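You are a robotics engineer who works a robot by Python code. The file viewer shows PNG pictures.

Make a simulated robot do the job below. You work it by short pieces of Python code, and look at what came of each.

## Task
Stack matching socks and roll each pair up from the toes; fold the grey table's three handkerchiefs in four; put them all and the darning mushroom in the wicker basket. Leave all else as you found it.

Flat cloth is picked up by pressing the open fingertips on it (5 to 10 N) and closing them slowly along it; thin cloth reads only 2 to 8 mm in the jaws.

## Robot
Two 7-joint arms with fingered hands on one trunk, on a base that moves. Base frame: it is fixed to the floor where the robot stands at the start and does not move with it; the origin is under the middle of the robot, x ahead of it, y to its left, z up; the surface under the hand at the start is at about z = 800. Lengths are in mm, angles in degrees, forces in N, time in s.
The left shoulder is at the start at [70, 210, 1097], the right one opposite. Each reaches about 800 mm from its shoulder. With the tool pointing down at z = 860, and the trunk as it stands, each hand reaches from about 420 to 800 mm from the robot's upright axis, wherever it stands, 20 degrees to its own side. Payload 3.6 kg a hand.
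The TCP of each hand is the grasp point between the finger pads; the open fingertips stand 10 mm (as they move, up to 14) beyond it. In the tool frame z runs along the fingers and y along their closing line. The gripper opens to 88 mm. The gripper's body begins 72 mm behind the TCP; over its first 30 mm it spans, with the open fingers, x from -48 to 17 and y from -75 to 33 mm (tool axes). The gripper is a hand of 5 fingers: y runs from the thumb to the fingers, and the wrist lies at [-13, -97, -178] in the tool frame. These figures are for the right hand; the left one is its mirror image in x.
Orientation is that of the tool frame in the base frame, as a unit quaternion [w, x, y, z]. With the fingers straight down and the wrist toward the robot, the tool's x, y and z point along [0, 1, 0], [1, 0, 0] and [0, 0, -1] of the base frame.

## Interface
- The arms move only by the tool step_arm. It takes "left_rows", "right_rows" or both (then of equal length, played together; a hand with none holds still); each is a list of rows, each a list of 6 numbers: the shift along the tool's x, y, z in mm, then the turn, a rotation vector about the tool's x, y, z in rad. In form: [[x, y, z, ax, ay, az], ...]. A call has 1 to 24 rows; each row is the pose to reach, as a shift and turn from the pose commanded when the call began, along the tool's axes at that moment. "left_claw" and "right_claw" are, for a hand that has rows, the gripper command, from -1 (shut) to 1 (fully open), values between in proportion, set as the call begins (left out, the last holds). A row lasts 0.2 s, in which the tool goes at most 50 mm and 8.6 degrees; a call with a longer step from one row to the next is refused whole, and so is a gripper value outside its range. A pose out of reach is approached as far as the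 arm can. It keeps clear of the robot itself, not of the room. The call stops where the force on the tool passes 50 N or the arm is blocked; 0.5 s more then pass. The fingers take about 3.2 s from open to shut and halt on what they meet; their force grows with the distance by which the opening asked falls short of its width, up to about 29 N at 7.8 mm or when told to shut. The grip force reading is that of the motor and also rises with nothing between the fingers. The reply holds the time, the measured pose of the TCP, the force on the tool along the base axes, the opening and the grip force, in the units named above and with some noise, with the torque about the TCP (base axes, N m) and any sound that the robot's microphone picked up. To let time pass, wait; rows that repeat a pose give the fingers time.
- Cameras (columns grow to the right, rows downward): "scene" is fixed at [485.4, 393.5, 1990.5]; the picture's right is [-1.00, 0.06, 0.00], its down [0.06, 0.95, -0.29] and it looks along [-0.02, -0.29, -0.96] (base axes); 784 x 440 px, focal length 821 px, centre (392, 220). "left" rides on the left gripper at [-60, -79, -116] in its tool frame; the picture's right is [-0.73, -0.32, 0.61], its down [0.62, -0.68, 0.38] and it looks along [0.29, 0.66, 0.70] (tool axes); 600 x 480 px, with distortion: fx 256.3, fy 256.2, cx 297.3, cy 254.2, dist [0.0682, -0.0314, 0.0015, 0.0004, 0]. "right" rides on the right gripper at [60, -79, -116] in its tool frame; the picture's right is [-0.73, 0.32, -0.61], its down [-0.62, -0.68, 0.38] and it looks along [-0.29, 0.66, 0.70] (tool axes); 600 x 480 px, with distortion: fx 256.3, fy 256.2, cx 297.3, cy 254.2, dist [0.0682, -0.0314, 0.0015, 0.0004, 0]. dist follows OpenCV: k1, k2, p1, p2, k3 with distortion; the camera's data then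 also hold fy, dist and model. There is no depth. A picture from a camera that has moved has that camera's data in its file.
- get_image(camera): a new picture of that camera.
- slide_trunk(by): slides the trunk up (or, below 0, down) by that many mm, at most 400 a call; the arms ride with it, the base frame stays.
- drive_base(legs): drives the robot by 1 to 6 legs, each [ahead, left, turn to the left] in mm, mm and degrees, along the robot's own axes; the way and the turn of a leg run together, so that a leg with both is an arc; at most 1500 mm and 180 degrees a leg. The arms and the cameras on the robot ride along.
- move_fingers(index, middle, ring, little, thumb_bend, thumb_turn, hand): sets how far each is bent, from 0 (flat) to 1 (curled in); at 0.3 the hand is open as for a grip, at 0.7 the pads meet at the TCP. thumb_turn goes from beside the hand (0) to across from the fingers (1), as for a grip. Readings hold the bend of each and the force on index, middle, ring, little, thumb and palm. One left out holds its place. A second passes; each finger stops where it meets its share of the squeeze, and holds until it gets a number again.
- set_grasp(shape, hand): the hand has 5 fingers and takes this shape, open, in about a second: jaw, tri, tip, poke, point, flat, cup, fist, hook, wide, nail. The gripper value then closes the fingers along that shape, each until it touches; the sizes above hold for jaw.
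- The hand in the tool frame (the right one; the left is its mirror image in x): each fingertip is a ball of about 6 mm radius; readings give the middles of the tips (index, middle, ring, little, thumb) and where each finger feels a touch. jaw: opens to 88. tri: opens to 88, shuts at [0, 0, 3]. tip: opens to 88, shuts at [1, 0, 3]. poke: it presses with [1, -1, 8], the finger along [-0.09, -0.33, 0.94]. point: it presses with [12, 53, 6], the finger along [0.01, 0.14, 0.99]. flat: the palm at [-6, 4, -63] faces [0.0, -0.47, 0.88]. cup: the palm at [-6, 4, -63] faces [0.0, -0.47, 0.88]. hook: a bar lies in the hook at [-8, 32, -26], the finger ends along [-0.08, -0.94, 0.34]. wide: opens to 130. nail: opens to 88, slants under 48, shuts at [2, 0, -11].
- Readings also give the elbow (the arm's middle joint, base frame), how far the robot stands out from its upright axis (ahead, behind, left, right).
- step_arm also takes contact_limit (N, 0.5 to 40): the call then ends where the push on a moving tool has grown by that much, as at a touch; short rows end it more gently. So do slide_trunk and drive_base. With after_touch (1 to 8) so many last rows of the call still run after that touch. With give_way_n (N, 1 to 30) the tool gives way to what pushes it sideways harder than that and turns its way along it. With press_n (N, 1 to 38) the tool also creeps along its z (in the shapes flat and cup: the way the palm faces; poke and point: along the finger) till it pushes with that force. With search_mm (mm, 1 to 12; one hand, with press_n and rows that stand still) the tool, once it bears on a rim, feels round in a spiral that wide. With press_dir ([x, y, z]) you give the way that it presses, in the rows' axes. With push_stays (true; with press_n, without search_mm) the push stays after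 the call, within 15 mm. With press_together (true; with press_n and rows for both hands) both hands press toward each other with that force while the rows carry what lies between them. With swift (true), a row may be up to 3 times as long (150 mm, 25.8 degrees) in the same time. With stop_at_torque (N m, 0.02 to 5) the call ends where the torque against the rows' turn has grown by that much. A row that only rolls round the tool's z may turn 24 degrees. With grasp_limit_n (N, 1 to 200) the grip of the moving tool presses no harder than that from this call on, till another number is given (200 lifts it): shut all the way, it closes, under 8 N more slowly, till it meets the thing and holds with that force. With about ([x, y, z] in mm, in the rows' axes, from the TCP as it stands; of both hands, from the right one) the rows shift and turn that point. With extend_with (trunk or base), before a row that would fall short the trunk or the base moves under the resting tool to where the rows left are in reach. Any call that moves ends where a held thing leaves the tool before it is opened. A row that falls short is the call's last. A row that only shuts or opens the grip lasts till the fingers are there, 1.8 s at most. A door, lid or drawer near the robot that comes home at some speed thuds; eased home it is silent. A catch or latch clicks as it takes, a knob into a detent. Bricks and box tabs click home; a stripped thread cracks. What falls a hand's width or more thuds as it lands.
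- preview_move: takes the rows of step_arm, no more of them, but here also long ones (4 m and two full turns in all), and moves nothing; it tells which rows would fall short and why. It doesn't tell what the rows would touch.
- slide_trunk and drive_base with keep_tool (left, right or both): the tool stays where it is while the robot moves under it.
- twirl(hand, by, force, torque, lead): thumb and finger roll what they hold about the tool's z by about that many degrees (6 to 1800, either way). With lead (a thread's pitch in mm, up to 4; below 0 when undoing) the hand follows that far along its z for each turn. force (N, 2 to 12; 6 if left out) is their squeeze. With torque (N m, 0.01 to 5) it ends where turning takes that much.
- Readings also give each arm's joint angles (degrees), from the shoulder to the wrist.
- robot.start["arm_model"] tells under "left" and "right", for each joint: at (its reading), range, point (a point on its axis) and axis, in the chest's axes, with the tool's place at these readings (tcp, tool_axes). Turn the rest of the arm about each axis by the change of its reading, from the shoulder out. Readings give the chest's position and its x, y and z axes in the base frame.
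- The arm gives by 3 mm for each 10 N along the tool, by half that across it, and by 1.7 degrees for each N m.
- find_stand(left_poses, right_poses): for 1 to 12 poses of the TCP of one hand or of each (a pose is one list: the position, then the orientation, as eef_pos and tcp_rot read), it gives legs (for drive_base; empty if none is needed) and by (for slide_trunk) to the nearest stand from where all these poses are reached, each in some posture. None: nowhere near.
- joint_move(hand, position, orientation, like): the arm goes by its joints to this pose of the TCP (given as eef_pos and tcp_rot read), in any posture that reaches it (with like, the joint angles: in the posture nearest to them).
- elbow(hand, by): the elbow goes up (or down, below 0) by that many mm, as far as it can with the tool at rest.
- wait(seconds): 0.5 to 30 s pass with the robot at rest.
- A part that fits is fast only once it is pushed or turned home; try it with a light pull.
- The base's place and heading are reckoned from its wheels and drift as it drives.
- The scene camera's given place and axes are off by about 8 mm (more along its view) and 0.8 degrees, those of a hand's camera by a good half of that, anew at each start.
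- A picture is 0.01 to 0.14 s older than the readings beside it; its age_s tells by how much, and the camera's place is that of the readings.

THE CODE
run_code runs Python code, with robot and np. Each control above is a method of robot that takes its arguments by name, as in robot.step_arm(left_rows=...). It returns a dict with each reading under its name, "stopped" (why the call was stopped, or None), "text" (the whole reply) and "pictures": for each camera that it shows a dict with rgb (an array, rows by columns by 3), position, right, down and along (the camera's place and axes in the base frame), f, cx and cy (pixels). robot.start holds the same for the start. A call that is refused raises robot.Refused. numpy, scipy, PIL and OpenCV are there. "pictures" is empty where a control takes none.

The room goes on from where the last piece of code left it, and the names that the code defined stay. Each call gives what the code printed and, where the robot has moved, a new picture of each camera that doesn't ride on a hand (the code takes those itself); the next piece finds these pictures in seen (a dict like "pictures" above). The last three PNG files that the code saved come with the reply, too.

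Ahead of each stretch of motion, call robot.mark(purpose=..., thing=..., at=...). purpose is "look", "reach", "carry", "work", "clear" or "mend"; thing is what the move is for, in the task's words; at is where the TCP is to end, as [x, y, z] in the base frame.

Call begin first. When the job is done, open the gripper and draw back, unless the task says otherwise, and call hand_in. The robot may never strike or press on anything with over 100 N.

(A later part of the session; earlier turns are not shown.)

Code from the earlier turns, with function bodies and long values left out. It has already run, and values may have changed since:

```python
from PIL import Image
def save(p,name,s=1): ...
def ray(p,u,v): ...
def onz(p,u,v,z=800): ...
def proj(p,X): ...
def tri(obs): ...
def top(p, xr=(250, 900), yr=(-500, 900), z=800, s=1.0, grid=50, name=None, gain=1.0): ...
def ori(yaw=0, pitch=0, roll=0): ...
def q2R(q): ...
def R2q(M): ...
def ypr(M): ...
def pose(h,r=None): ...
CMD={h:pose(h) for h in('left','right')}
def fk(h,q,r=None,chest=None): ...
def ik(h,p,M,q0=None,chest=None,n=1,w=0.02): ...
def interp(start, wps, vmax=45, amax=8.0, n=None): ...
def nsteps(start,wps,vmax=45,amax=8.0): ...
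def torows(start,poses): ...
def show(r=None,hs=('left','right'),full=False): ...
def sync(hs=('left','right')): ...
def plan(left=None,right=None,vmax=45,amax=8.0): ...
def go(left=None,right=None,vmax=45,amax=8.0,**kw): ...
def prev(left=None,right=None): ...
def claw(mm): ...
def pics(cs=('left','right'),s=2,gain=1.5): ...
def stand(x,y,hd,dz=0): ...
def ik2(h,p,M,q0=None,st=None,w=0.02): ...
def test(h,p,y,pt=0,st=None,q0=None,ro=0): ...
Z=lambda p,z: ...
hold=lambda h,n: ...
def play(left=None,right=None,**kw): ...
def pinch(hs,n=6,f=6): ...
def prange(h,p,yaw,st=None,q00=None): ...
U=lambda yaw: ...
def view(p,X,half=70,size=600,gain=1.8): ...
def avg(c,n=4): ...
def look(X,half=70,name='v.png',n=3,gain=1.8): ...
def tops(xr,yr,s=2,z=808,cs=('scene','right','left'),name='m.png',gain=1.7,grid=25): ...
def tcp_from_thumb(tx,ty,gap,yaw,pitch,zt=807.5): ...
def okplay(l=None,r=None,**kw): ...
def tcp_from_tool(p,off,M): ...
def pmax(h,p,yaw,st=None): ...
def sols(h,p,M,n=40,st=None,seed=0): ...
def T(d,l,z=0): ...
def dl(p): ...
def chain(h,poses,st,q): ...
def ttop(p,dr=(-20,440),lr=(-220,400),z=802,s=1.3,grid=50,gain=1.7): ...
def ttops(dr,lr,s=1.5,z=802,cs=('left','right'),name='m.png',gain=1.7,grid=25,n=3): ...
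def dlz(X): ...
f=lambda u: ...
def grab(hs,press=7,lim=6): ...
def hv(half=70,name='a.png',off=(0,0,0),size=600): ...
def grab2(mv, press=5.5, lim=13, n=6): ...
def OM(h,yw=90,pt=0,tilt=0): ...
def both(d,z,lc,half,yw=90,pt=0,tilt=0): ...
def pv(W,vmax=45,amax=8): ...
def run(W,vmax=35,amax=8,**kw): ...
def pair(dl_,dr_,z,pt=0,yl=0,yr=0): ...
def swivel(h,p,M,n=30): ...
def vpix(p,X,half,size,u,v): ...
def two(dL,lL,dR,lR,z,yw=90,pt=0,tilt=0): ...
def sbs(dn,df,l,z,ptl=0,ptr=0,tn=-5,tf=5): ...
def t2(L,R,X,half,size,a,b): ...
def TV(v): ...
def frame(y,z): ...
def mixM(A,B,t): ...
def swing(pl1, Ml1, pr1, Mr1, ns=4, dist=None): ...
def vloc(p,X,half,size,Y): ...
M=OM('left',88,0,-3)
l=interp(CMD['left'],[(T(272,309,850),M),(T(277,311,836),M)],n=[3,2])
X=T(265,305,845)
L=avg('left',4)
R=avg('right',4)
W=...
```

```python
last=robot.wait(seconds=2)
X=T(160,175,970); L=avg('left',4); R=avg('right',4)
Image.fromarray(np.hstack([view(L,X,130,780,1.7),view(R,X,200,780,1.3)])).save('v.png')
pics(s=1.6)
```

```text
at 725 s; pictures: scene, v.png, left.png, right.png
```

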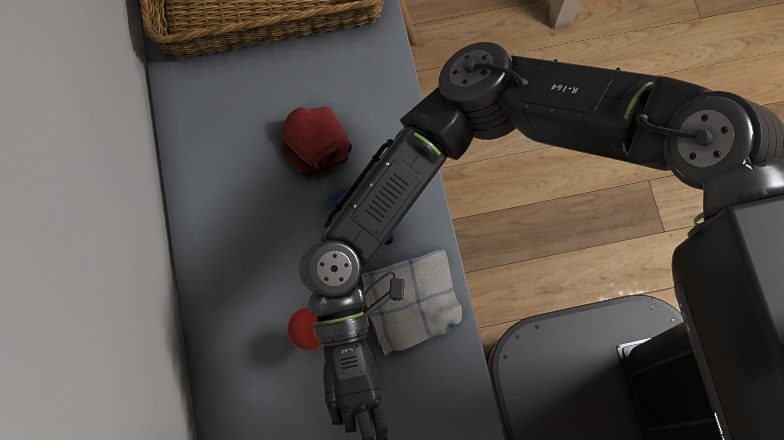

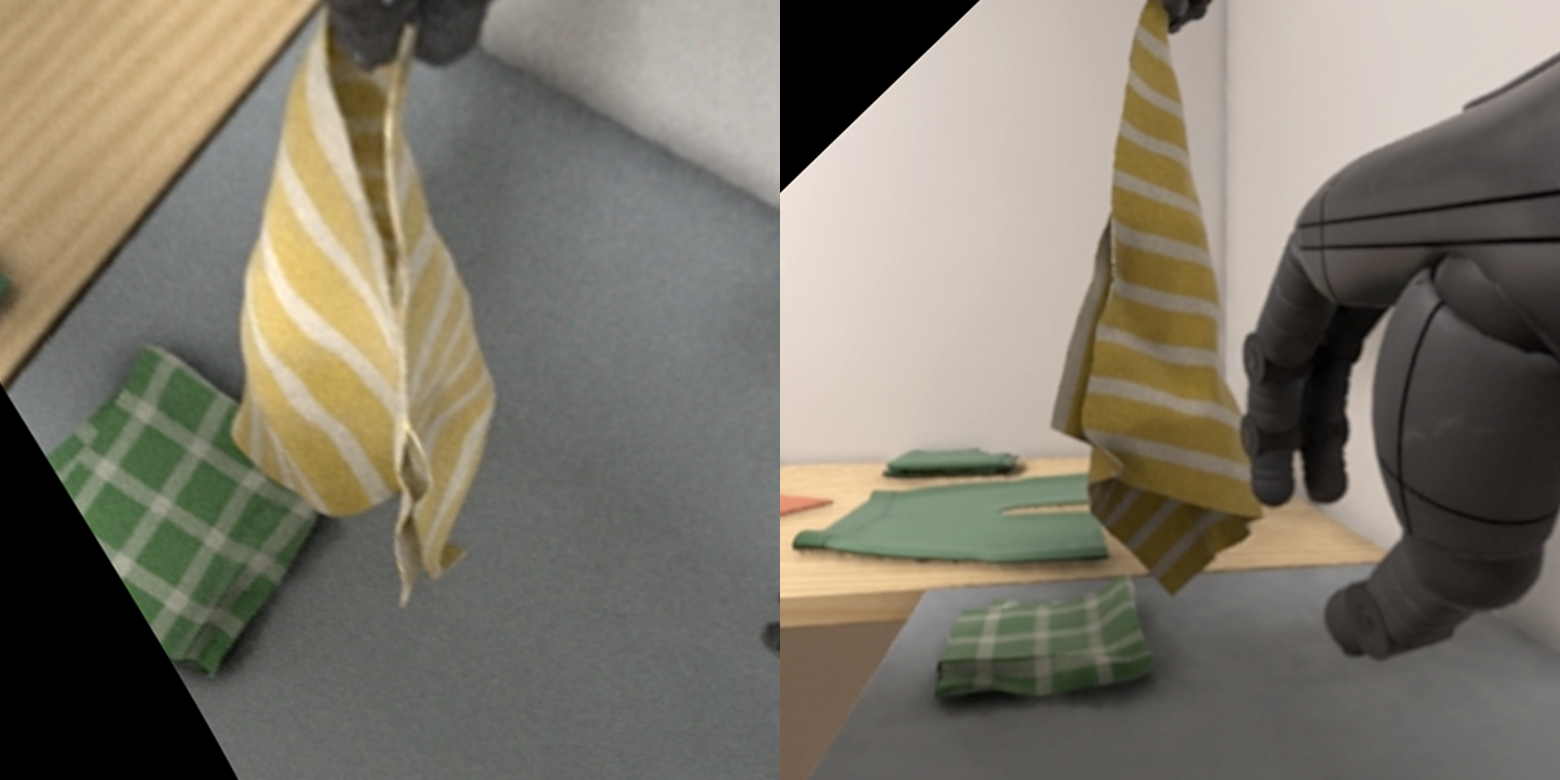

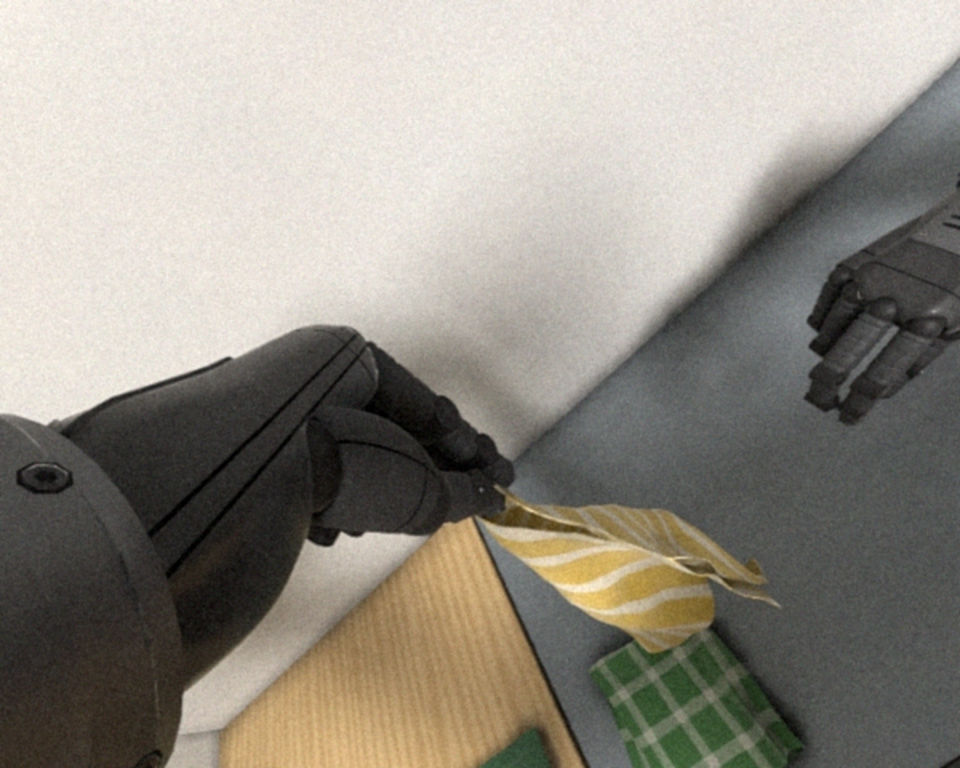

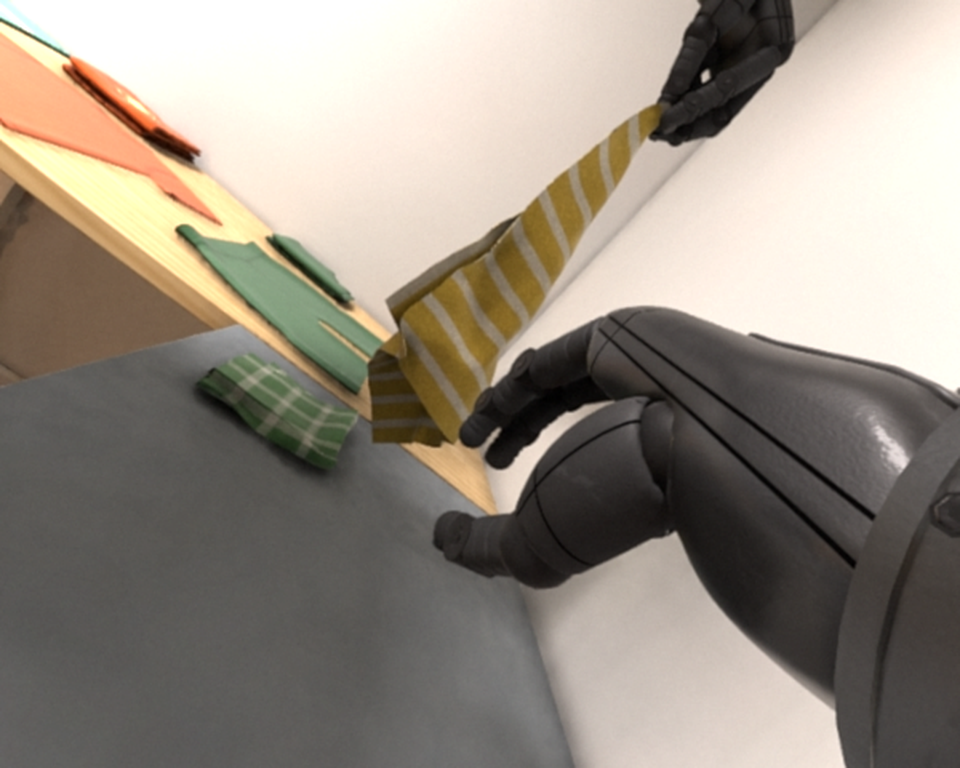

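```python
X=T(120,145,935); L=avg('left',6); R=avg('right',6)
Image.fromarray(np.hstack([view(L,X,55,780,1.7),view(R,X,55,780,1.5)])).save('v.png')
```

```text
at 725 s; pictures: v.png
```

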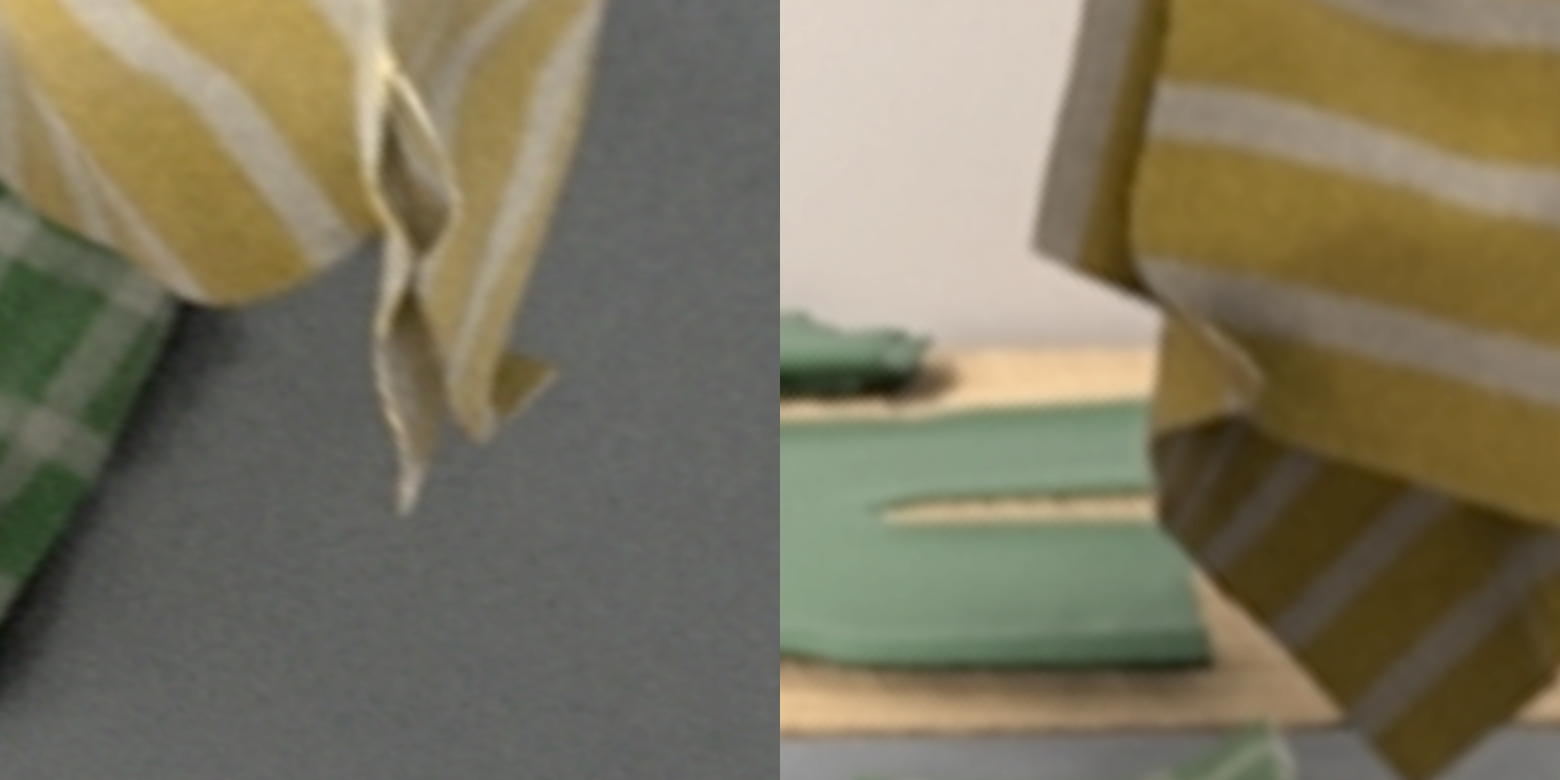

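```python
pr_=[('A tip',(404,515),(255,245)),('B tip',(557,373),(478,385)),('B kink',(485,440),(360,265)),('B lower',(505,355),(465,415)),('A edge up',(378,330),(300,10)),('B edge up',(418,290),(372,90)),('A low edge',(430,440),(355,290)),('left lobe',(230,303),(372,450)),('lobe2',(230,303),(378,520))]
for n_,a,b in pr_: print(n_,t2(L,R,X,55,780,a,b))
print(dlz(L['position']),dlz(R['position']))
```

```text
A tip (array([102.6, 133.7, 956.8]), [1.0, 1.0])
B tip (array([131.8, 125.4, 939.2]), [1.0, 1.0])
B kink (array([116.6, 129.2, 954.6]), [1.1, 1.1])
B lower (array([131.1, 133.2, 933.7]), [1.3, 1.3])
A edge up (array([113.3, 145.8, 988.4]), [5.5, 5.5])
B edge up (array([122.3, 145. , 977.6]), [4.8, 4.8])
A low edge (array([114.8, 135.8, 950.3]), [0.2, 0.2])
left lobe (array([120. , 172.9, 920.6]), [1.7, 1.7])
lobe2 (array([121.2, 174.6, 908.9]), [2.0, 2.0])
[  76.6  121.  1275.8] [ 109.7 -129.   984.4]
at 725 s; pictures: none, as the robot has not moved
```

```python
A=T(102.6,133.7,956.8)
def fr(az,dn,rl=0):
    a,b=np.radians(az),np.radians(dn)
    z=np.array([np.cos(a)*np.cos(b),np.sin(a)*np.cos(b),-np.sin(b)]); y=np.array([np.sin(a),-np.cos(a),0]); x=np.cross(y,z)
    y=y*np.cos(np.radians(rl))+x*np.sin(np.radians(rl))
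    return frame(y,z)
for az in(10,25,40,55):
  for dn in (15,30):
    for rl in (0,15):
        M=fr(az,dn,rl); g=A+TV((4,1,2))
        r=interp(CMD['right'],[(g-42*M[:,2],M),(g,M)])
        st=int(np.ceil(len(r)/24))
        t=prev(None,r[::-1][::st][::-1])
        print(az,dn,rl,len(r),[x[:200] for x in t.split('\n') if 'fingertips' not in x][:3])
```

```text
10 15 0 20 ["right hand would fall short: row 12, 13, 14, 15, 16, 17, 18, 19, 20 (row 12: the arm would meet the robot's body; short by 8.0 mm and 7.0 degrees; no clear posture reaches the last pose from here; it "]
10 15 15 19 ["right hand would fall short: row 12, 13, 14, 15, 16, 17, 18, 19 (row 12: the arm would meet the robot's body; short by 12.0 mm and 10.0 degrees; no clear posture reaches the last pose from here; it do"]
10 30 0 21 ["right hand would fall short: row 17, 18, 19, 20, 21 (row 17: the arm would meet the robot's body; short by 4.0 mm and 3.0 degrees; no clear posture reaches the last pose from here; it does with the ba"]
10 30 15 19 ["right hand would fall short: row 17, 18, 19 (row 17: the arm would meet the robot's body; short by 10.0 mm and 9.0 degrees; no clear posture reaches the last pose from here; it does with the base 0.0 "]
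25 15 0 19 ["right hand would fall short: row 18, 19 (row 18: the arm would meet the robot's body; short by 7.0 mm and 7.0 degrees; the last pose is in reach with the trunk moved by 50.0 mm; with extend_with the r"]
25 15 15 17 ['every row is in reach']
25 30 0 19 ["right hand would fall short: row 18, 19 (row 18: the arm would meet the robot's body; short by 11.0 mm and 10.0 degrees; the last pose is in reach with the trunk moved by -250.0 mm; with extend_with t"]
25 30 15 17 ["right hand would fall short: row 16, 17 (row 16: the arm would meet the robot's body; short by 3.0 mm and 2.0 degrees; the last pose is in reach with the trunk moved by 100.0 mm; with extend_with the "]
40 15 0 17 ['every row is in reach']
40 15 15 16 ['every row is in reach']
40 30 0 18 ['every row is in reach']
40 30 15 16 ['every row is in reach']
55 15 0 16 ['every row is in reach']
55 15 15 15 ['every row is in reach']
55 30 0 16 ['every row is in reach']
55 30 15 14 ['every row is in reach']
at 725 s; pictures: scene
```

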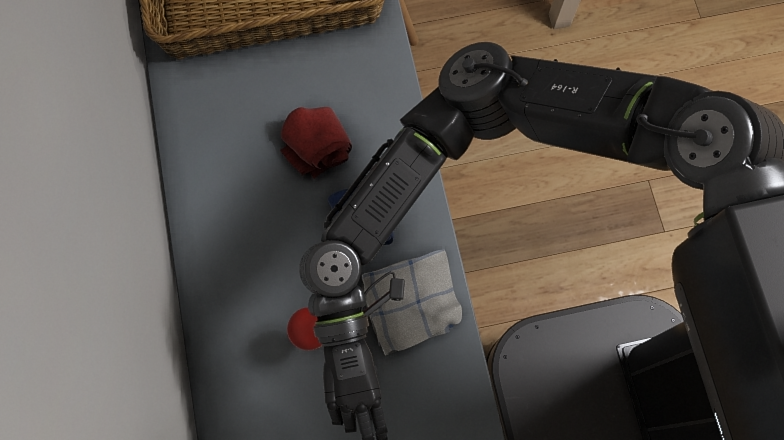

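```python
Mg=fr(30,17,14); g=A+TV((4,1,1))
pre=g-38*Mg[:,2]
r=interp(CMD['right'],[(T(105,50,955),mixM(CMD['right'][1],Mg,0.6)),(pre,Mg)],amax=8.3)
print(len(r),prev(None,r+[(g+8*Mg[:,2]+TV((0,12,0)),Mg)])[:200])
robot.mark(purpose='reach',thing='yellow handkerchief',at=g.tolist())
okplay(None,r,rc=claw(18))
show(full=True)
X=T(105,130,957); L=avg('left',6); R=avg('right',6)
Image.fromarray(np.hstack([view(L,X,55,780,1.7),view(R,X,55,780,1.5)])).save('v.png')
```

```text
15 every row is in reach
right fingertips at the last pose, as now bent (base frame): [[441.0, 457.0, 967.0], [441.0, 451.0, 953.0], [385.0, 435.0, 949.0], [380.0, 429.0, 942.0], [415.0, 481.0, 951.0]]
t 729.4 stopped None
  left [ 467.6  495.6 1158.7] ypr [ 3.3 -0.2 -0. ] F [-0.6, -0.1, -0.8] gap 0.0 gf 8.8 ff [0.1, 0.0, 0.1, 0.0, 0.0, 0.1] q [123, 50, -102, 125, 79, -76, 72]
    tips [[-7.9, 2.3, 3.5], [6.7, 2.1, 2.6], [20.4, -4.1, -55.0], [30.1, -4.9, -58.7], [0.2, -2.6, 2.3]] bend [0.7, 0.71, 1.0, 1.0, 0.7, 1.0] elbow [215.0, 750.0, 1329.0]
  right [392.8 427.5 969.2] ypr [-47.7 -13.1  72.4] F [-1.0, -1.6, -1.5] gap 19.0 gf 0.0 ff [0.0, 0.0, 0.0, 0.0, 0.0, 0.0] q [-12, -4, -59, 113, 93, 64, -46]
    tips [[6.9, 14.4, 3.4], [-7.1, 15.2, 3.0], [-20.9, -4.8, -46.3], [-30.5, -7.3, -51.5], [-0.3, -15.2, 1.8]] bend [0.62, 0.62, 0.95, 0.96, 0.61, 1.0] elbow [67.0, 133.0, 916.0]
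at 729 s; pictures: scene, v.png
```

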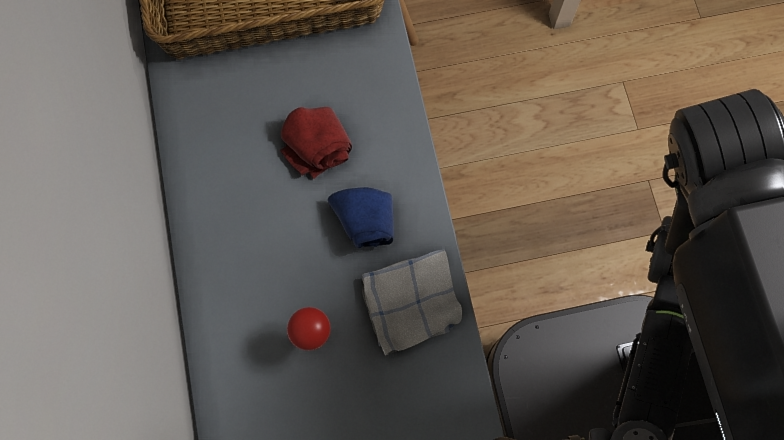

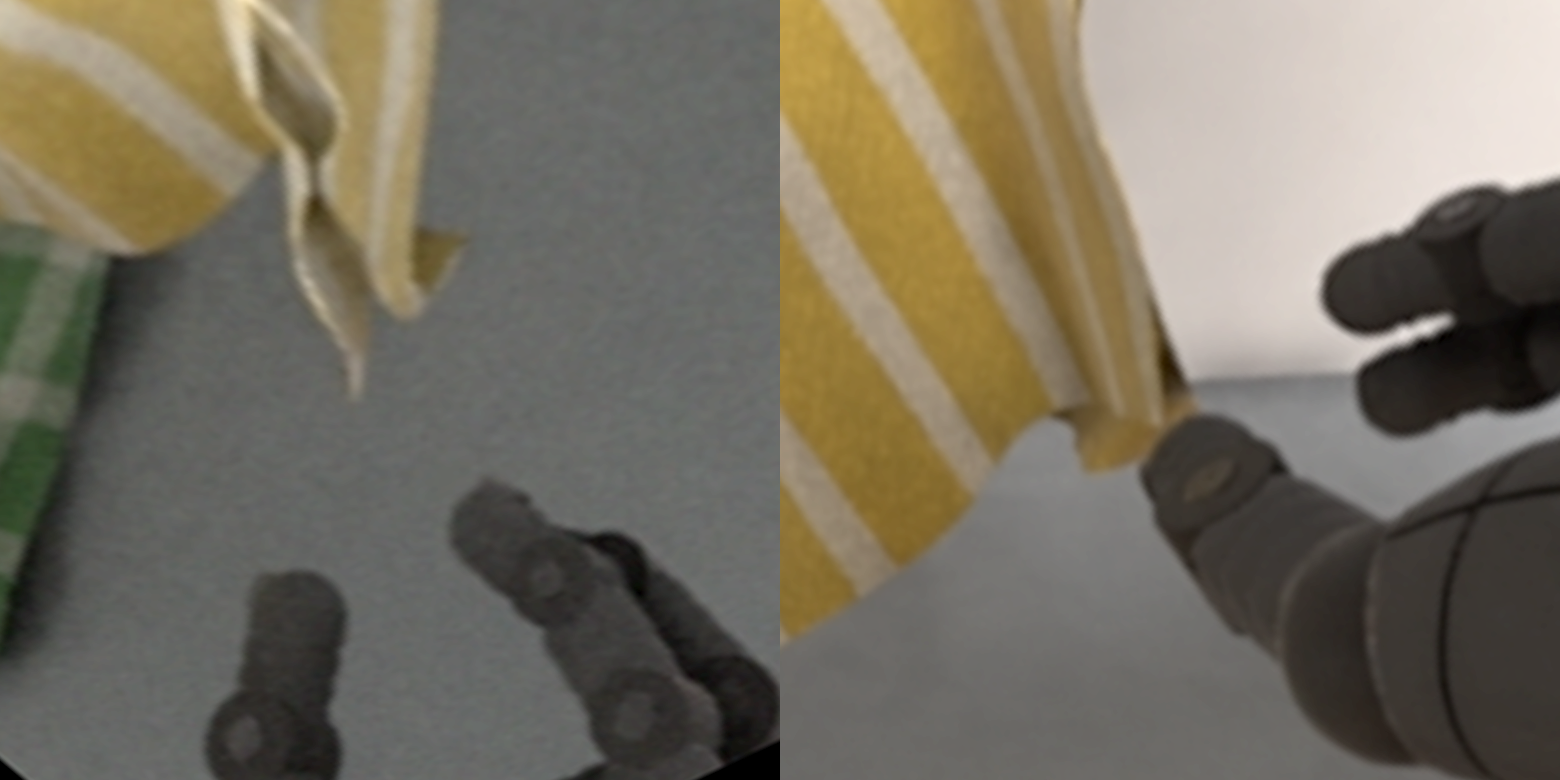

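```python
def tips(h,pm=None):
    p,M=pm or pose(h); return [p+M@np.array(t) for t in last[h+'_fingertips']]
tp=tips('right')
for n_,t in zip(['idx','mid','ring','lit','th'],tp):
    if n_ in('idx','mid','th'): print(n_,dlz(t),np.round(vloc(L,X,55,780,t)),np.round(vloc(R,X,55,780,t)))
print('A old',np.round(vloc(L,X,55,780,A)),np.round(vloc(R,X,55,780,A)))
for n_,uv,z in [('A',(355,398),956.8),('Bk',(410,318),954.6),('Bt',(467,238),939.2)]:
    print(n_,dlz(onz(L,*vpix(L,X,55,780,*uv),z)))
print(t2(L,R,X,55,780,(355,398),(385,425)))
print('idx',t2(L,R,X,55,780,(490,520),(585,290)),'th',t2(L,R,X,55,780,(298,615),(420,470)))
```

```text
idx [ 87.4 110.1 977.9] [500. 544.] [565. 298.]
mid [ 85.6 104.4 965.2] [532. 570.] [606. 393.]
th [ 69.  130.7 965. ] [313. 636.] [416. 474.]
A old [360. 399.] [365. 400.]
A [102.6 134.4 956.8]
Bk [115.9 130.  954.6]
Bt [131.8 125.4 939.2]
(array([102.6, 132.7, 952.9]), [1.8, 1.8])
idx (array([ 89.4, 109.7, 978.1]), [2.5, 2.5]) th (array([ 70.9, 131.8, 964.5]), [1.8, 1.8])
at 729 s; pictures: none, as the robot has not moved
```

```python
off=np.array([0,14.8,3.2])
wp=[(T(*w)-Mg@off,Mg) for w in [(98,123,962),(103,134,960),(111.5,141.5,958)]]
okplay(None,interp(CMD['right'],wp,n=[2,2,2]))
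show(hs=('right',))
X=T(108,138,957); L=avg('left',5); R=avg('right',5)
Image.fromarray(np.hstack([view(L,X,50,780,1.7),view(R,X,50,780,1.5)])).save('v.png')
```

```text
t 731.2 stopped None
  right [412.6 464.4 954.9] ypr [-47.3 -13.5  72.7] F [-1.1, -2.4, -1.3] gap 19.0 gf 0.1 ff [0.1, 0.0, 0.0, 0.1, 0.0, 0.0] q [0, -5, -65, 103, 99, 73, -41]
at 731 s; pictures: scene, v.png
```

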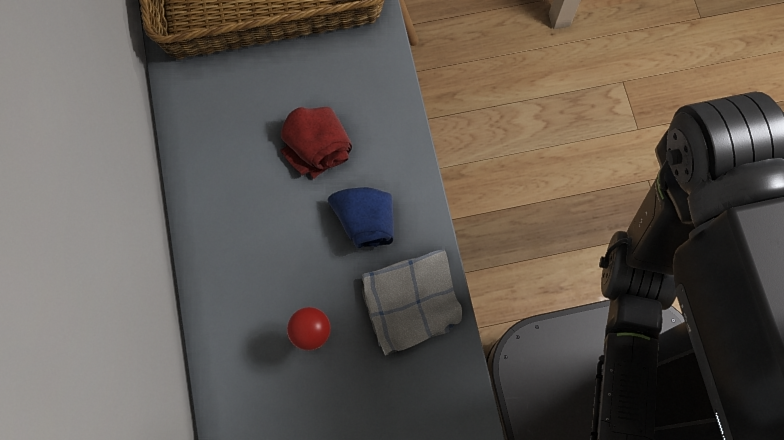

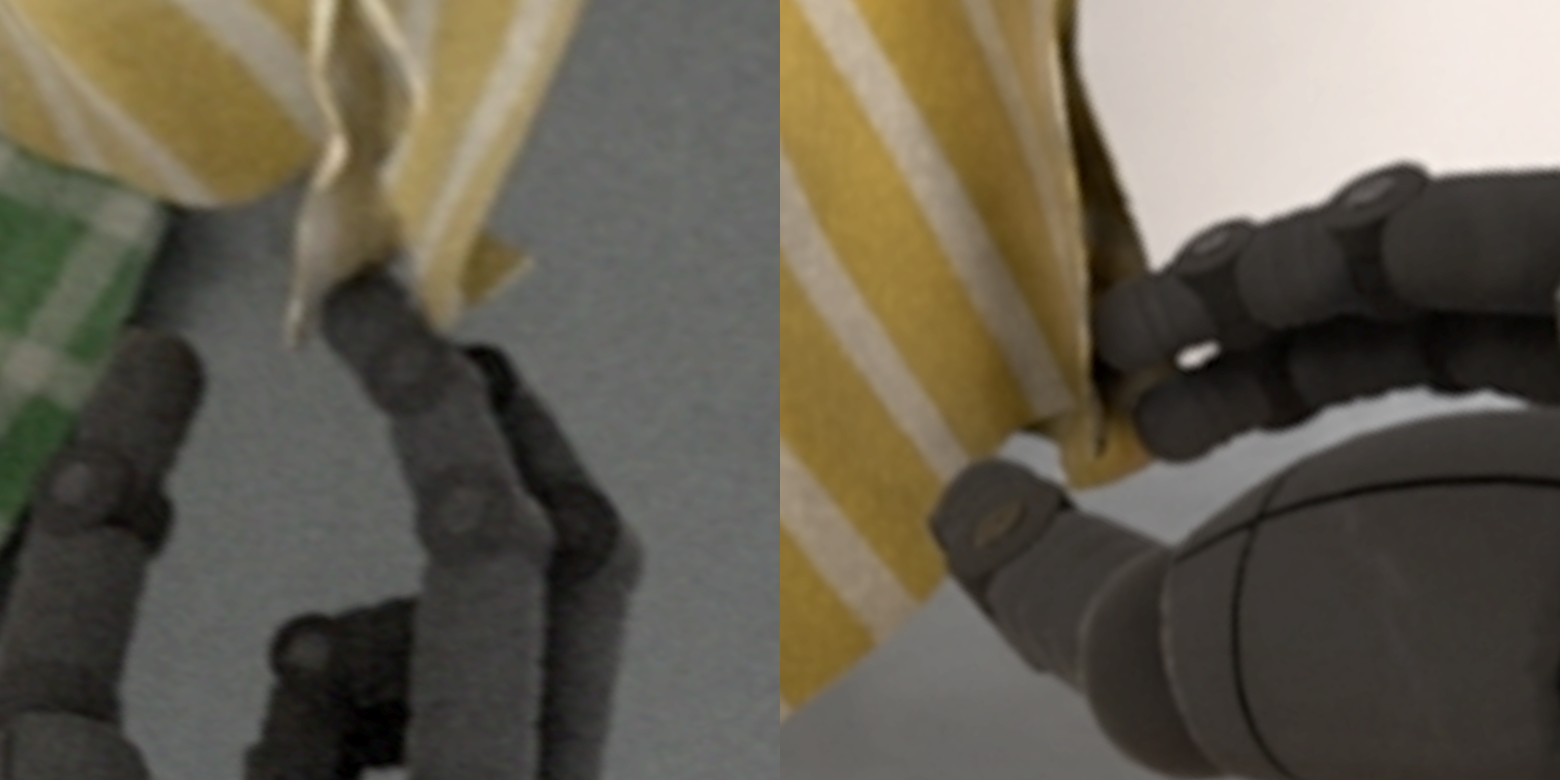

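```python
p,M=pose('right')
for n_,a,b in [('tip',(292,348),(320,450)),('idx',(368,315),(358,320)),('th',(160,372),(215,515)),('edge',(303,230),(303,220))]:
    q,e=t2(L,R,X,50,780,a,b); print(n_,q,e,np.round(M.T@(T(*q)-p),1))
print(last['right_fingertips'])
```

```text
tip [107.1 150.  950.8] [2.4, 2.4] [-3.5  3.5  5.8]
idx [113.8 142.5 965.1] [1.9, 1.9] [ 7.9 16.6  3.6]
th [ 96.9 164.6 949.5] [1.8, 1.8] [ -0.8 -14.1   4.7]
edge [117.3 150.9 978.5] [4.2, 4.2] [23.8 14.9  6.7]
[[6.9, 14.4, 3.4], [-7.1, 15.2, 3.0], [-20.9, -4.8, -46.3], [-30.5, -7.3, -51.5], [-0.3, -15.2, 1.8]]
at 731 s; pictures: none, as the robot has not moved
```

```python
p,M=CMD['right']
okplay(None,interp(CMD['right'],[(p+M@np.array([0,3,12]),M)],n=[3]))
show(hs=('right',))
X=T(115,145,957); L=avg('left',5); R=avg('right',5)
Image.fromarray(np.hstack([view(L,X,50,780,1.7),view(R,X,50,780,1.5)])).save('v.png')
```

```text
t 732.4 stopped None
  right [423.5 470.1 952.1] ypr [-47.2 -13.5  72.8] F [-1.2, -2.1, -1.4] gap 19.0 gf 0.1 ff [0.1, 0.1, 0.0, 0.0, 0.0, 0.0] q [6, -4, -68, 100, 104, 77, -39]
at 732 s; pictures: scene, v.png
```

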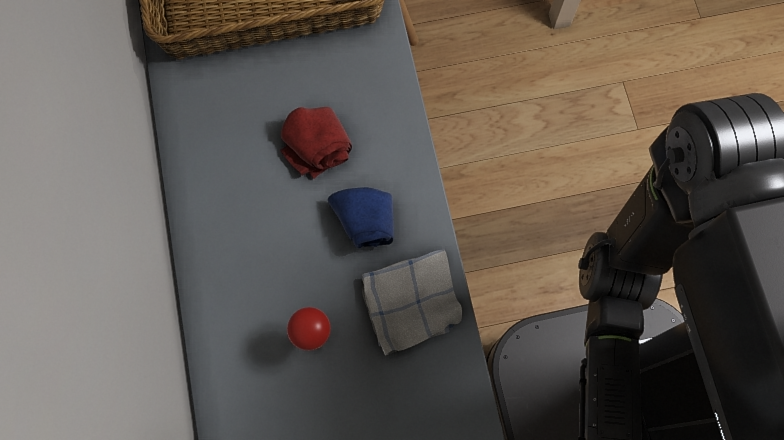

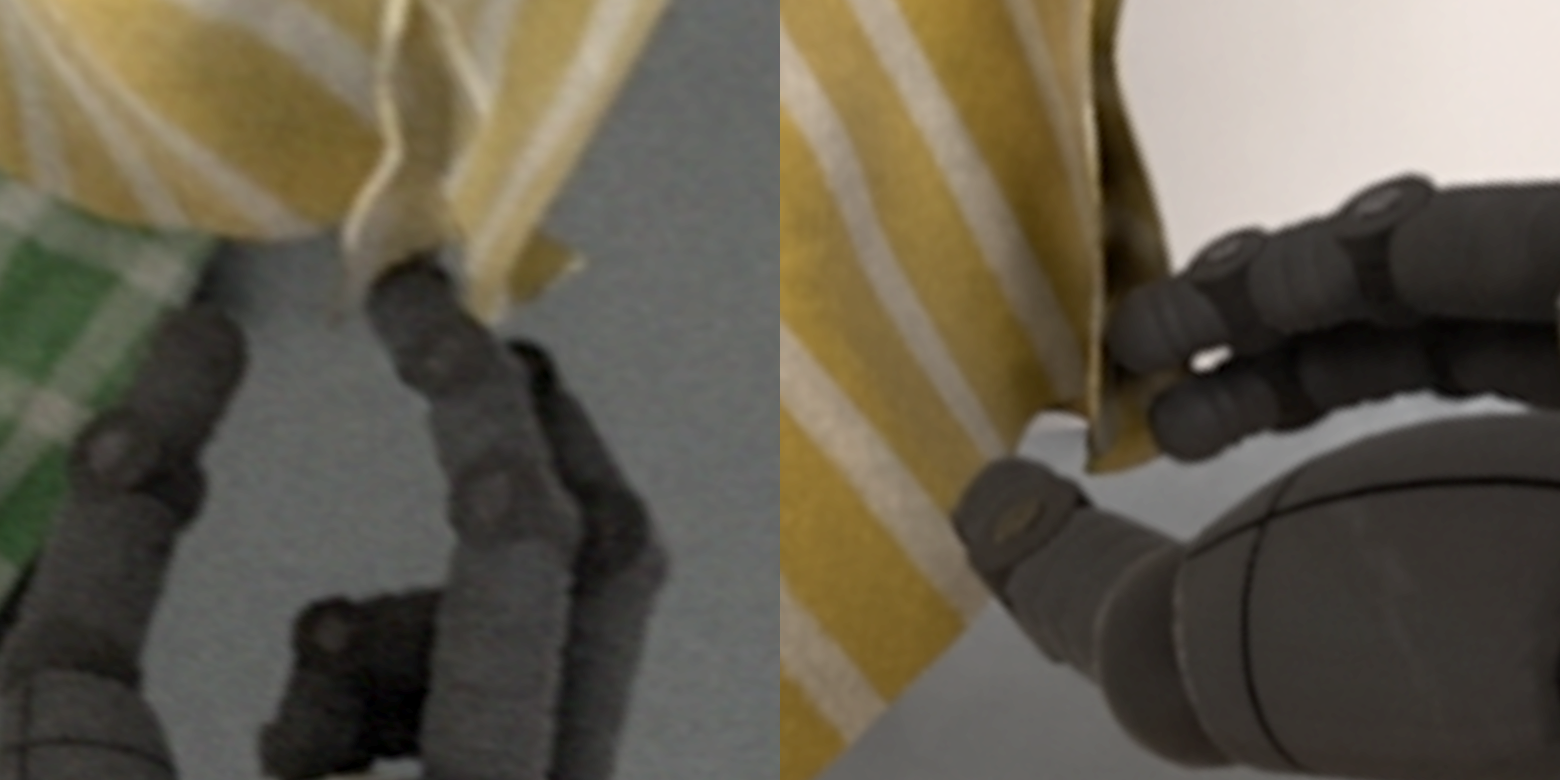

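```python
p,M=CMD['right']; e=(p+M@np.array([0,11,0]),M)
okplay(None,interp(CMD['right'],[e],n=[4])+[e]*3,rc=claw(42))
show(hs=('right',),full=True)
X=T(115,145,957); L=avg('left',5); R=avg('right',5)
Image.fromarray(np.hstack([view(L,X,50,780,1.7),view(R,X,50,780,1.5)])).save('v.png')
```

```text
t 733.9 stopped None
  right [431.4 461.8 954.7] ypr [-47.2 -13.5  72.8] F [-1.3, -1.5, -1.1] gap 41.0 gf 0.0 ff [0.0, 0.0, 0.0, 0.0, 0.1, 0.0] q [9, -2, -69, 102, 107, 79, -40]
    tips [[7.2, 28.5, 3.0], [-7.1, 26.5, 3.3], [-20.9, -4.8, -46.3], [-30.5, -7.3, -51.5], [-0.1, -28.4, 1.8]] bend [0.51, 0.51, 0.95, 0.96, 0.52, 1.0] elbow [176.0, 137.0, 916.0]
at 734 s; pictures: scene, v.png
```

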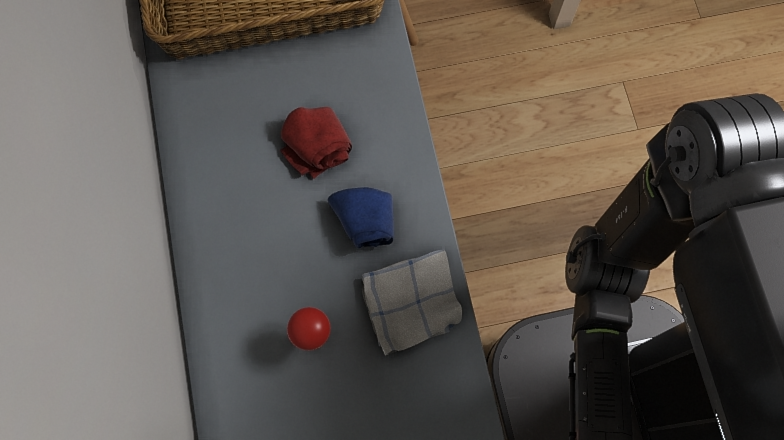

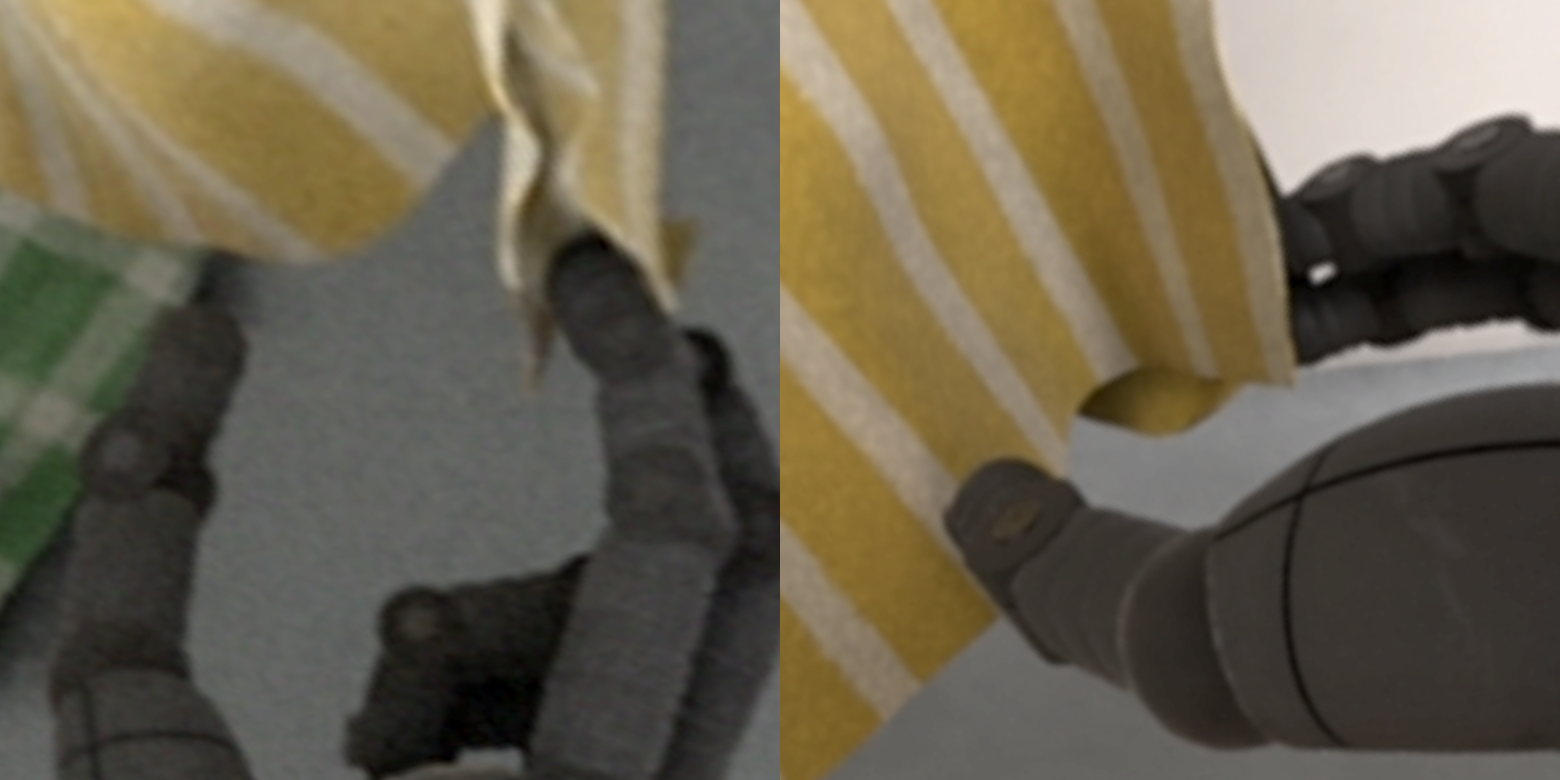

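```python
p,M=CMD['right']; e=(p+M@np.array([0,22,0]),M)
okplay(None,interp(CMD['right'],[e],n=[8])+[e]*3,rc=-1,grasp_limit_n=9)
show(hs=('right',),full=True)
X=T(122,125,957); L=avg('left',5); R=avg('right',5)
Image.fromarray(np.hstack([view(L,X,50,780,1.7),view(R,X,50,780,1.5)])).save('v.png')
```

```text
t 736.7 stopped None
  right [445.8 446.  960.1] ypr [-47.2 -13.5  72.8] F [-1.3, -1.4, -0.8] gap 0.0 gf 8.6 ff [0.0, 0.0, 0.0, 0.1, 0.0, 0.1] q [5, -1, -63, 105, 106, 73, -42]
    tips [[8.1, 0.9, 2.7], [-7.1, 0.3, 5.1], [-20.9, -6.6, -49.7], [-30.1, -5.6, -53.7], [1.1, -3.7, 4.1]] bend [0.7, 0.71, 0.97, 0.98, 0.7, 1.0] elbow [161.0, 131.0, 912.0]
at 737 s; pictures: scene, v.png
```

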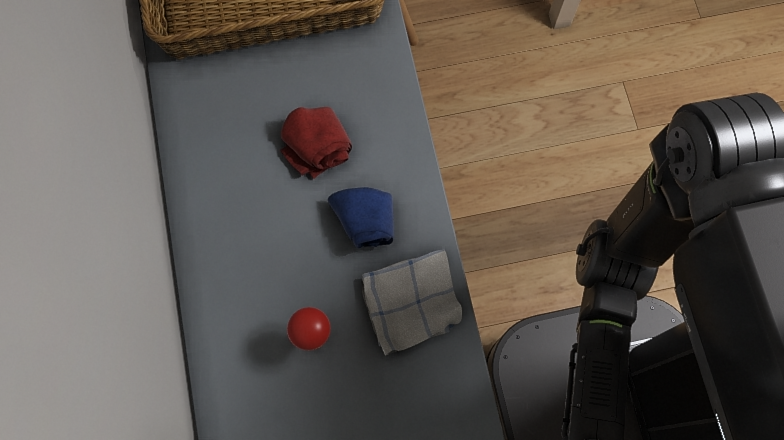

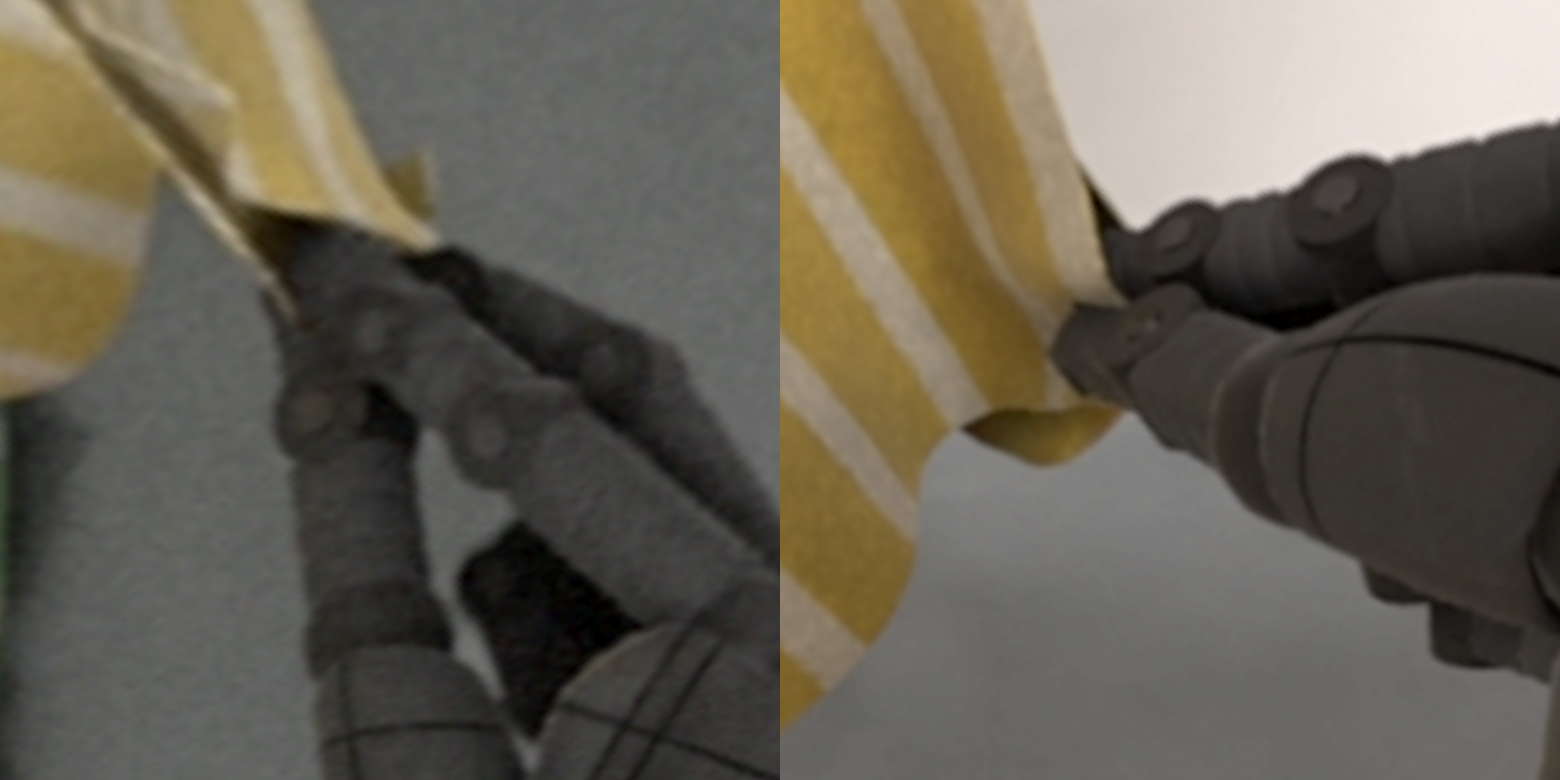

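```python
print(np.linalg.norm(CMD['left'][0]-CMD['right'][0]))
e=both(80,1064,58,102,10,20)
W=swing(*e[0],*e[1])+[both(20,1060,58,103,10,25)]
for w in W: print(dlz(w[0][0]),dlz(w[1][0]),round(np.linalg.norm(w[0][0]-w[1][0]),1))
print(pv(W))
l,r=plan([w[0] for w in W],[w[1] for w in W],35,8); print(len(l))
print(prev(l,r) if len(l)<=24 else '')
```

```text
206.53970562581907
[ 141.9  177.3 1147.7] [116.4  78.  974. ] 201.7
[ 121.8  182.2 1123.5] [ 103.7   26.6 1000.3] 199.3
[ 100.6  177.1 1091.7] [  92.2  -14.7 1034.2] 200.4
[  80.  160. 1064.] [  80.  -44. 1064.] 204.0
[  20.  161. 1060.] [  20.  -45. 1060.] 206.0
["right hand would fall short: row 8, 9, 10, 11, 12, 13, 14, 15, 16, 17, 18 (row 8: the arm would meet the robot's body; short by 17.0 mm and 7.0 degrees; another posture o"]
18
right hand would fall short: row 8, 9, 10, 11, 12, 13, 14, 15, 16, 17, 18 (row 8: the arm would meet the robot's body; short by 17.0 mm and 7.0 degrees; another posture of the arm reaches the last pose; with extend_with the robot looks for a place from which the rows are in reach)
left fingertips at the last pose, as now bent (base frame): [[331.0, 454.0, 1056.0], [332.0, 469.0, 1056.0], [351.0, 483.0, 1111.0], [352.0, 493.0, 1115.0], [327.0, 462.0, 1058.0]]
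right fingertips at the last pose, as now bent (base frame): [[357.0, 266.0, 1058.0], [361.0, 253.0, 1056.0], [383.0, 244.0, 1110.0], [388.0, 236.0, 1115.0], [355.0, 258.0, 1059.0]]
at 737 s; pictures: scene
```

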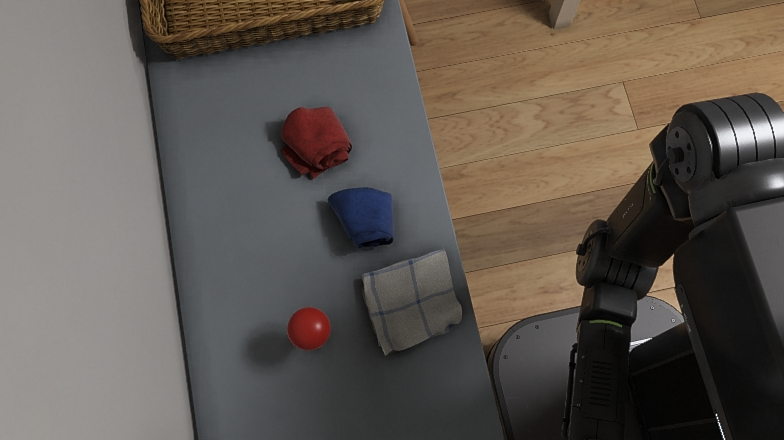

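```python
def cand(dm,yw,pt,fin=True):
    e=both(dm,1064,58,101,yw,pt); eL=both(dm,1064,58,101,10,15)
    W=swing(*eL[0],*e[1])
    if fin: W+= [both(80,1062,58,102,10,20),both(20,1060,58,103,10,25)]
    return W
for dm in (130,170,210):
    for yw,pt in ((10,20),(25,0),(25,-22),(45,-10),(60,-20),(45,15)):
        print(dm,yw,pt,pv(cand(dm,yw,pt)))
```

```text
130 10 20 ["right hand would fall short: row 8, 9, 10, 11, 12, 13, 14, 15, 16, 17, 18, 19, 20 (row 8: the arm would meet the robot's body; short by 16.0 mm and 7.0 degrees; another p"]
130 25 0 ['right hand would fall short: row 8, 9, 10, 11, 12, 13, 14, 15, 16, 17, 18, 19, 20, 21, 22 (row 8: joint 5 at its end (1 is at the shoulder); short by 4.0 mm and 2.0 degre']
130 25 -22 ['right hand would fall short: row 8, 9, 10, 11, 12, 13, 14, 15, 16, 17, 18, 19, 20 (row 8: joint 5 at its end (1 is at the shoulder); short by 11.0 mm and 4.0 degrees; ano']
130 45 -10 ['right hand would fall short: row 8, 9, 10, 11, 12, 13, 14, 15, 16, 17, 18, 19, 20, 21, 22, 23, 24 (row 8: joint 5 at its end (1 is at the shoulder); short by 3.0 mm and 2']
130 60 -20 ['right hand would fall short: row 8, 9, 10, 11, 12, 13 (row 8: joint 3, 5 at its end (1 is at the shoulder); short by 11.0 mm and 7.0 degrees; another posture of the arm r']
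130 45 15 ['right hand would fall short: row 7, 8, 9, 10, 11, 12, 13, 14, 15, 16, 17, 18, 19, 20, 21, 22, 23 (row 7: joint 5 at its end (1 is at the shoulder); short by 15.0 mm and 8']
170 10 20 ["right hand would fall short: row 8, 9, 10, 11, 12, 13, 14, 15, 16, 17, 18, 19, 20, 21 (row 8: the arm would meet the robot's body; short by 15.0 mm and 7.0 degrees; anoth"]
170 25 0 ['right hand would fall short: row 8, 9, 10, 11, 12, 13, 14, 15, 16, 17, 18, 19, 20, 21, 22 (row 8: joint 5 at its end (1 is at the shoulder); short by 7.0 mm and 3.0 degre']
170 25 -22 ['right hand would fall short: row 8, 9, 10, 11, 12, 13, 14, 15, 16, 17, 18, 19, 20 (row 8: joint 5 at its end (1 is at the shoulder); short by 17.0 mm and 7.0 degrees; ano']
170 45 -10 ['right hand would fall short: row 8, 9, 10, 11, 12, 13, 14, 15, 16, 17, 18, 19, 20, 21, 22, 23, 24 (row 8: joint 5 at its end (1 is at the shoulder); short by 6.0 mm and 3']
170 60 -20 ['right hand would fall short: row 9 (row 9: joint 3, 5 at its end (1 is at the shoulder); short by 20.0 mm and 15.0 degrees; another posture of the arm reaches the last po']
170 45 15 ['right hand would fall short: row 6, 7, 8, 9, 10, 11, 12, 13, 14, 15, 16, 17, 18, 19, 20, 21, 22, 23 (row 6: joint 5 at its end (1 is at the shoulder); short by 4.0 mm and']
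210 10 20 ["right hand would fall short: row 8, 9, 10, 11, 12, 13, 14, 15, 16, 17, 18, 19, 20, 21 (row 8: the arm would meet the robot's body; short by 15.0 mm and 6.0 degrees; anoth"]
210 25 0 ['right hand would fall short: row 8, 9, 10, 11, 12, 13, 14, 15, 16, 17, 18, 19, 20, 21, 22 (row 8: joint 5 at its end (1 is at the shoulder); short by 13.0 mm and 5.0 degr']
210 25 -22 ['right hand would fall short: row 7, 8, 9, 10, 11, 12, 13, 14, 15, 16, 17, 18, 19, 20 (row 7: joint 5 at its end (1 is at the shoulder); short by 4.0 mm and 1.0 degrees; a']
210 45 -10 ['right hand would fall short: row 8, 9, 10, 11, 12, 13, 14, 15, 16, 17, 18, 19, 20, 21, 22, 23, 24 (row 8: joint 5 at its end (1 is at the shoulder); short by 11.0 mm and ']
210 60 -20 ['right hand would fall short: row 9 (row 9: joint 3 at its end (1 is at the shoulder); short by 15.0 mm and 8.0 degrees; another posture of the arm reaches the last pose; ']
210 45 15 ['right hand would fall short: row 6, 7, 8, 9, 10, 11, 12, 13, 14, 15, 16, 17, 18, 19, 20, 21, 22, 23 (row 6: joint 5 at its end (1 is at the shoulder); short by 6.0 mm and']
at 737 s; pictures: scene
```

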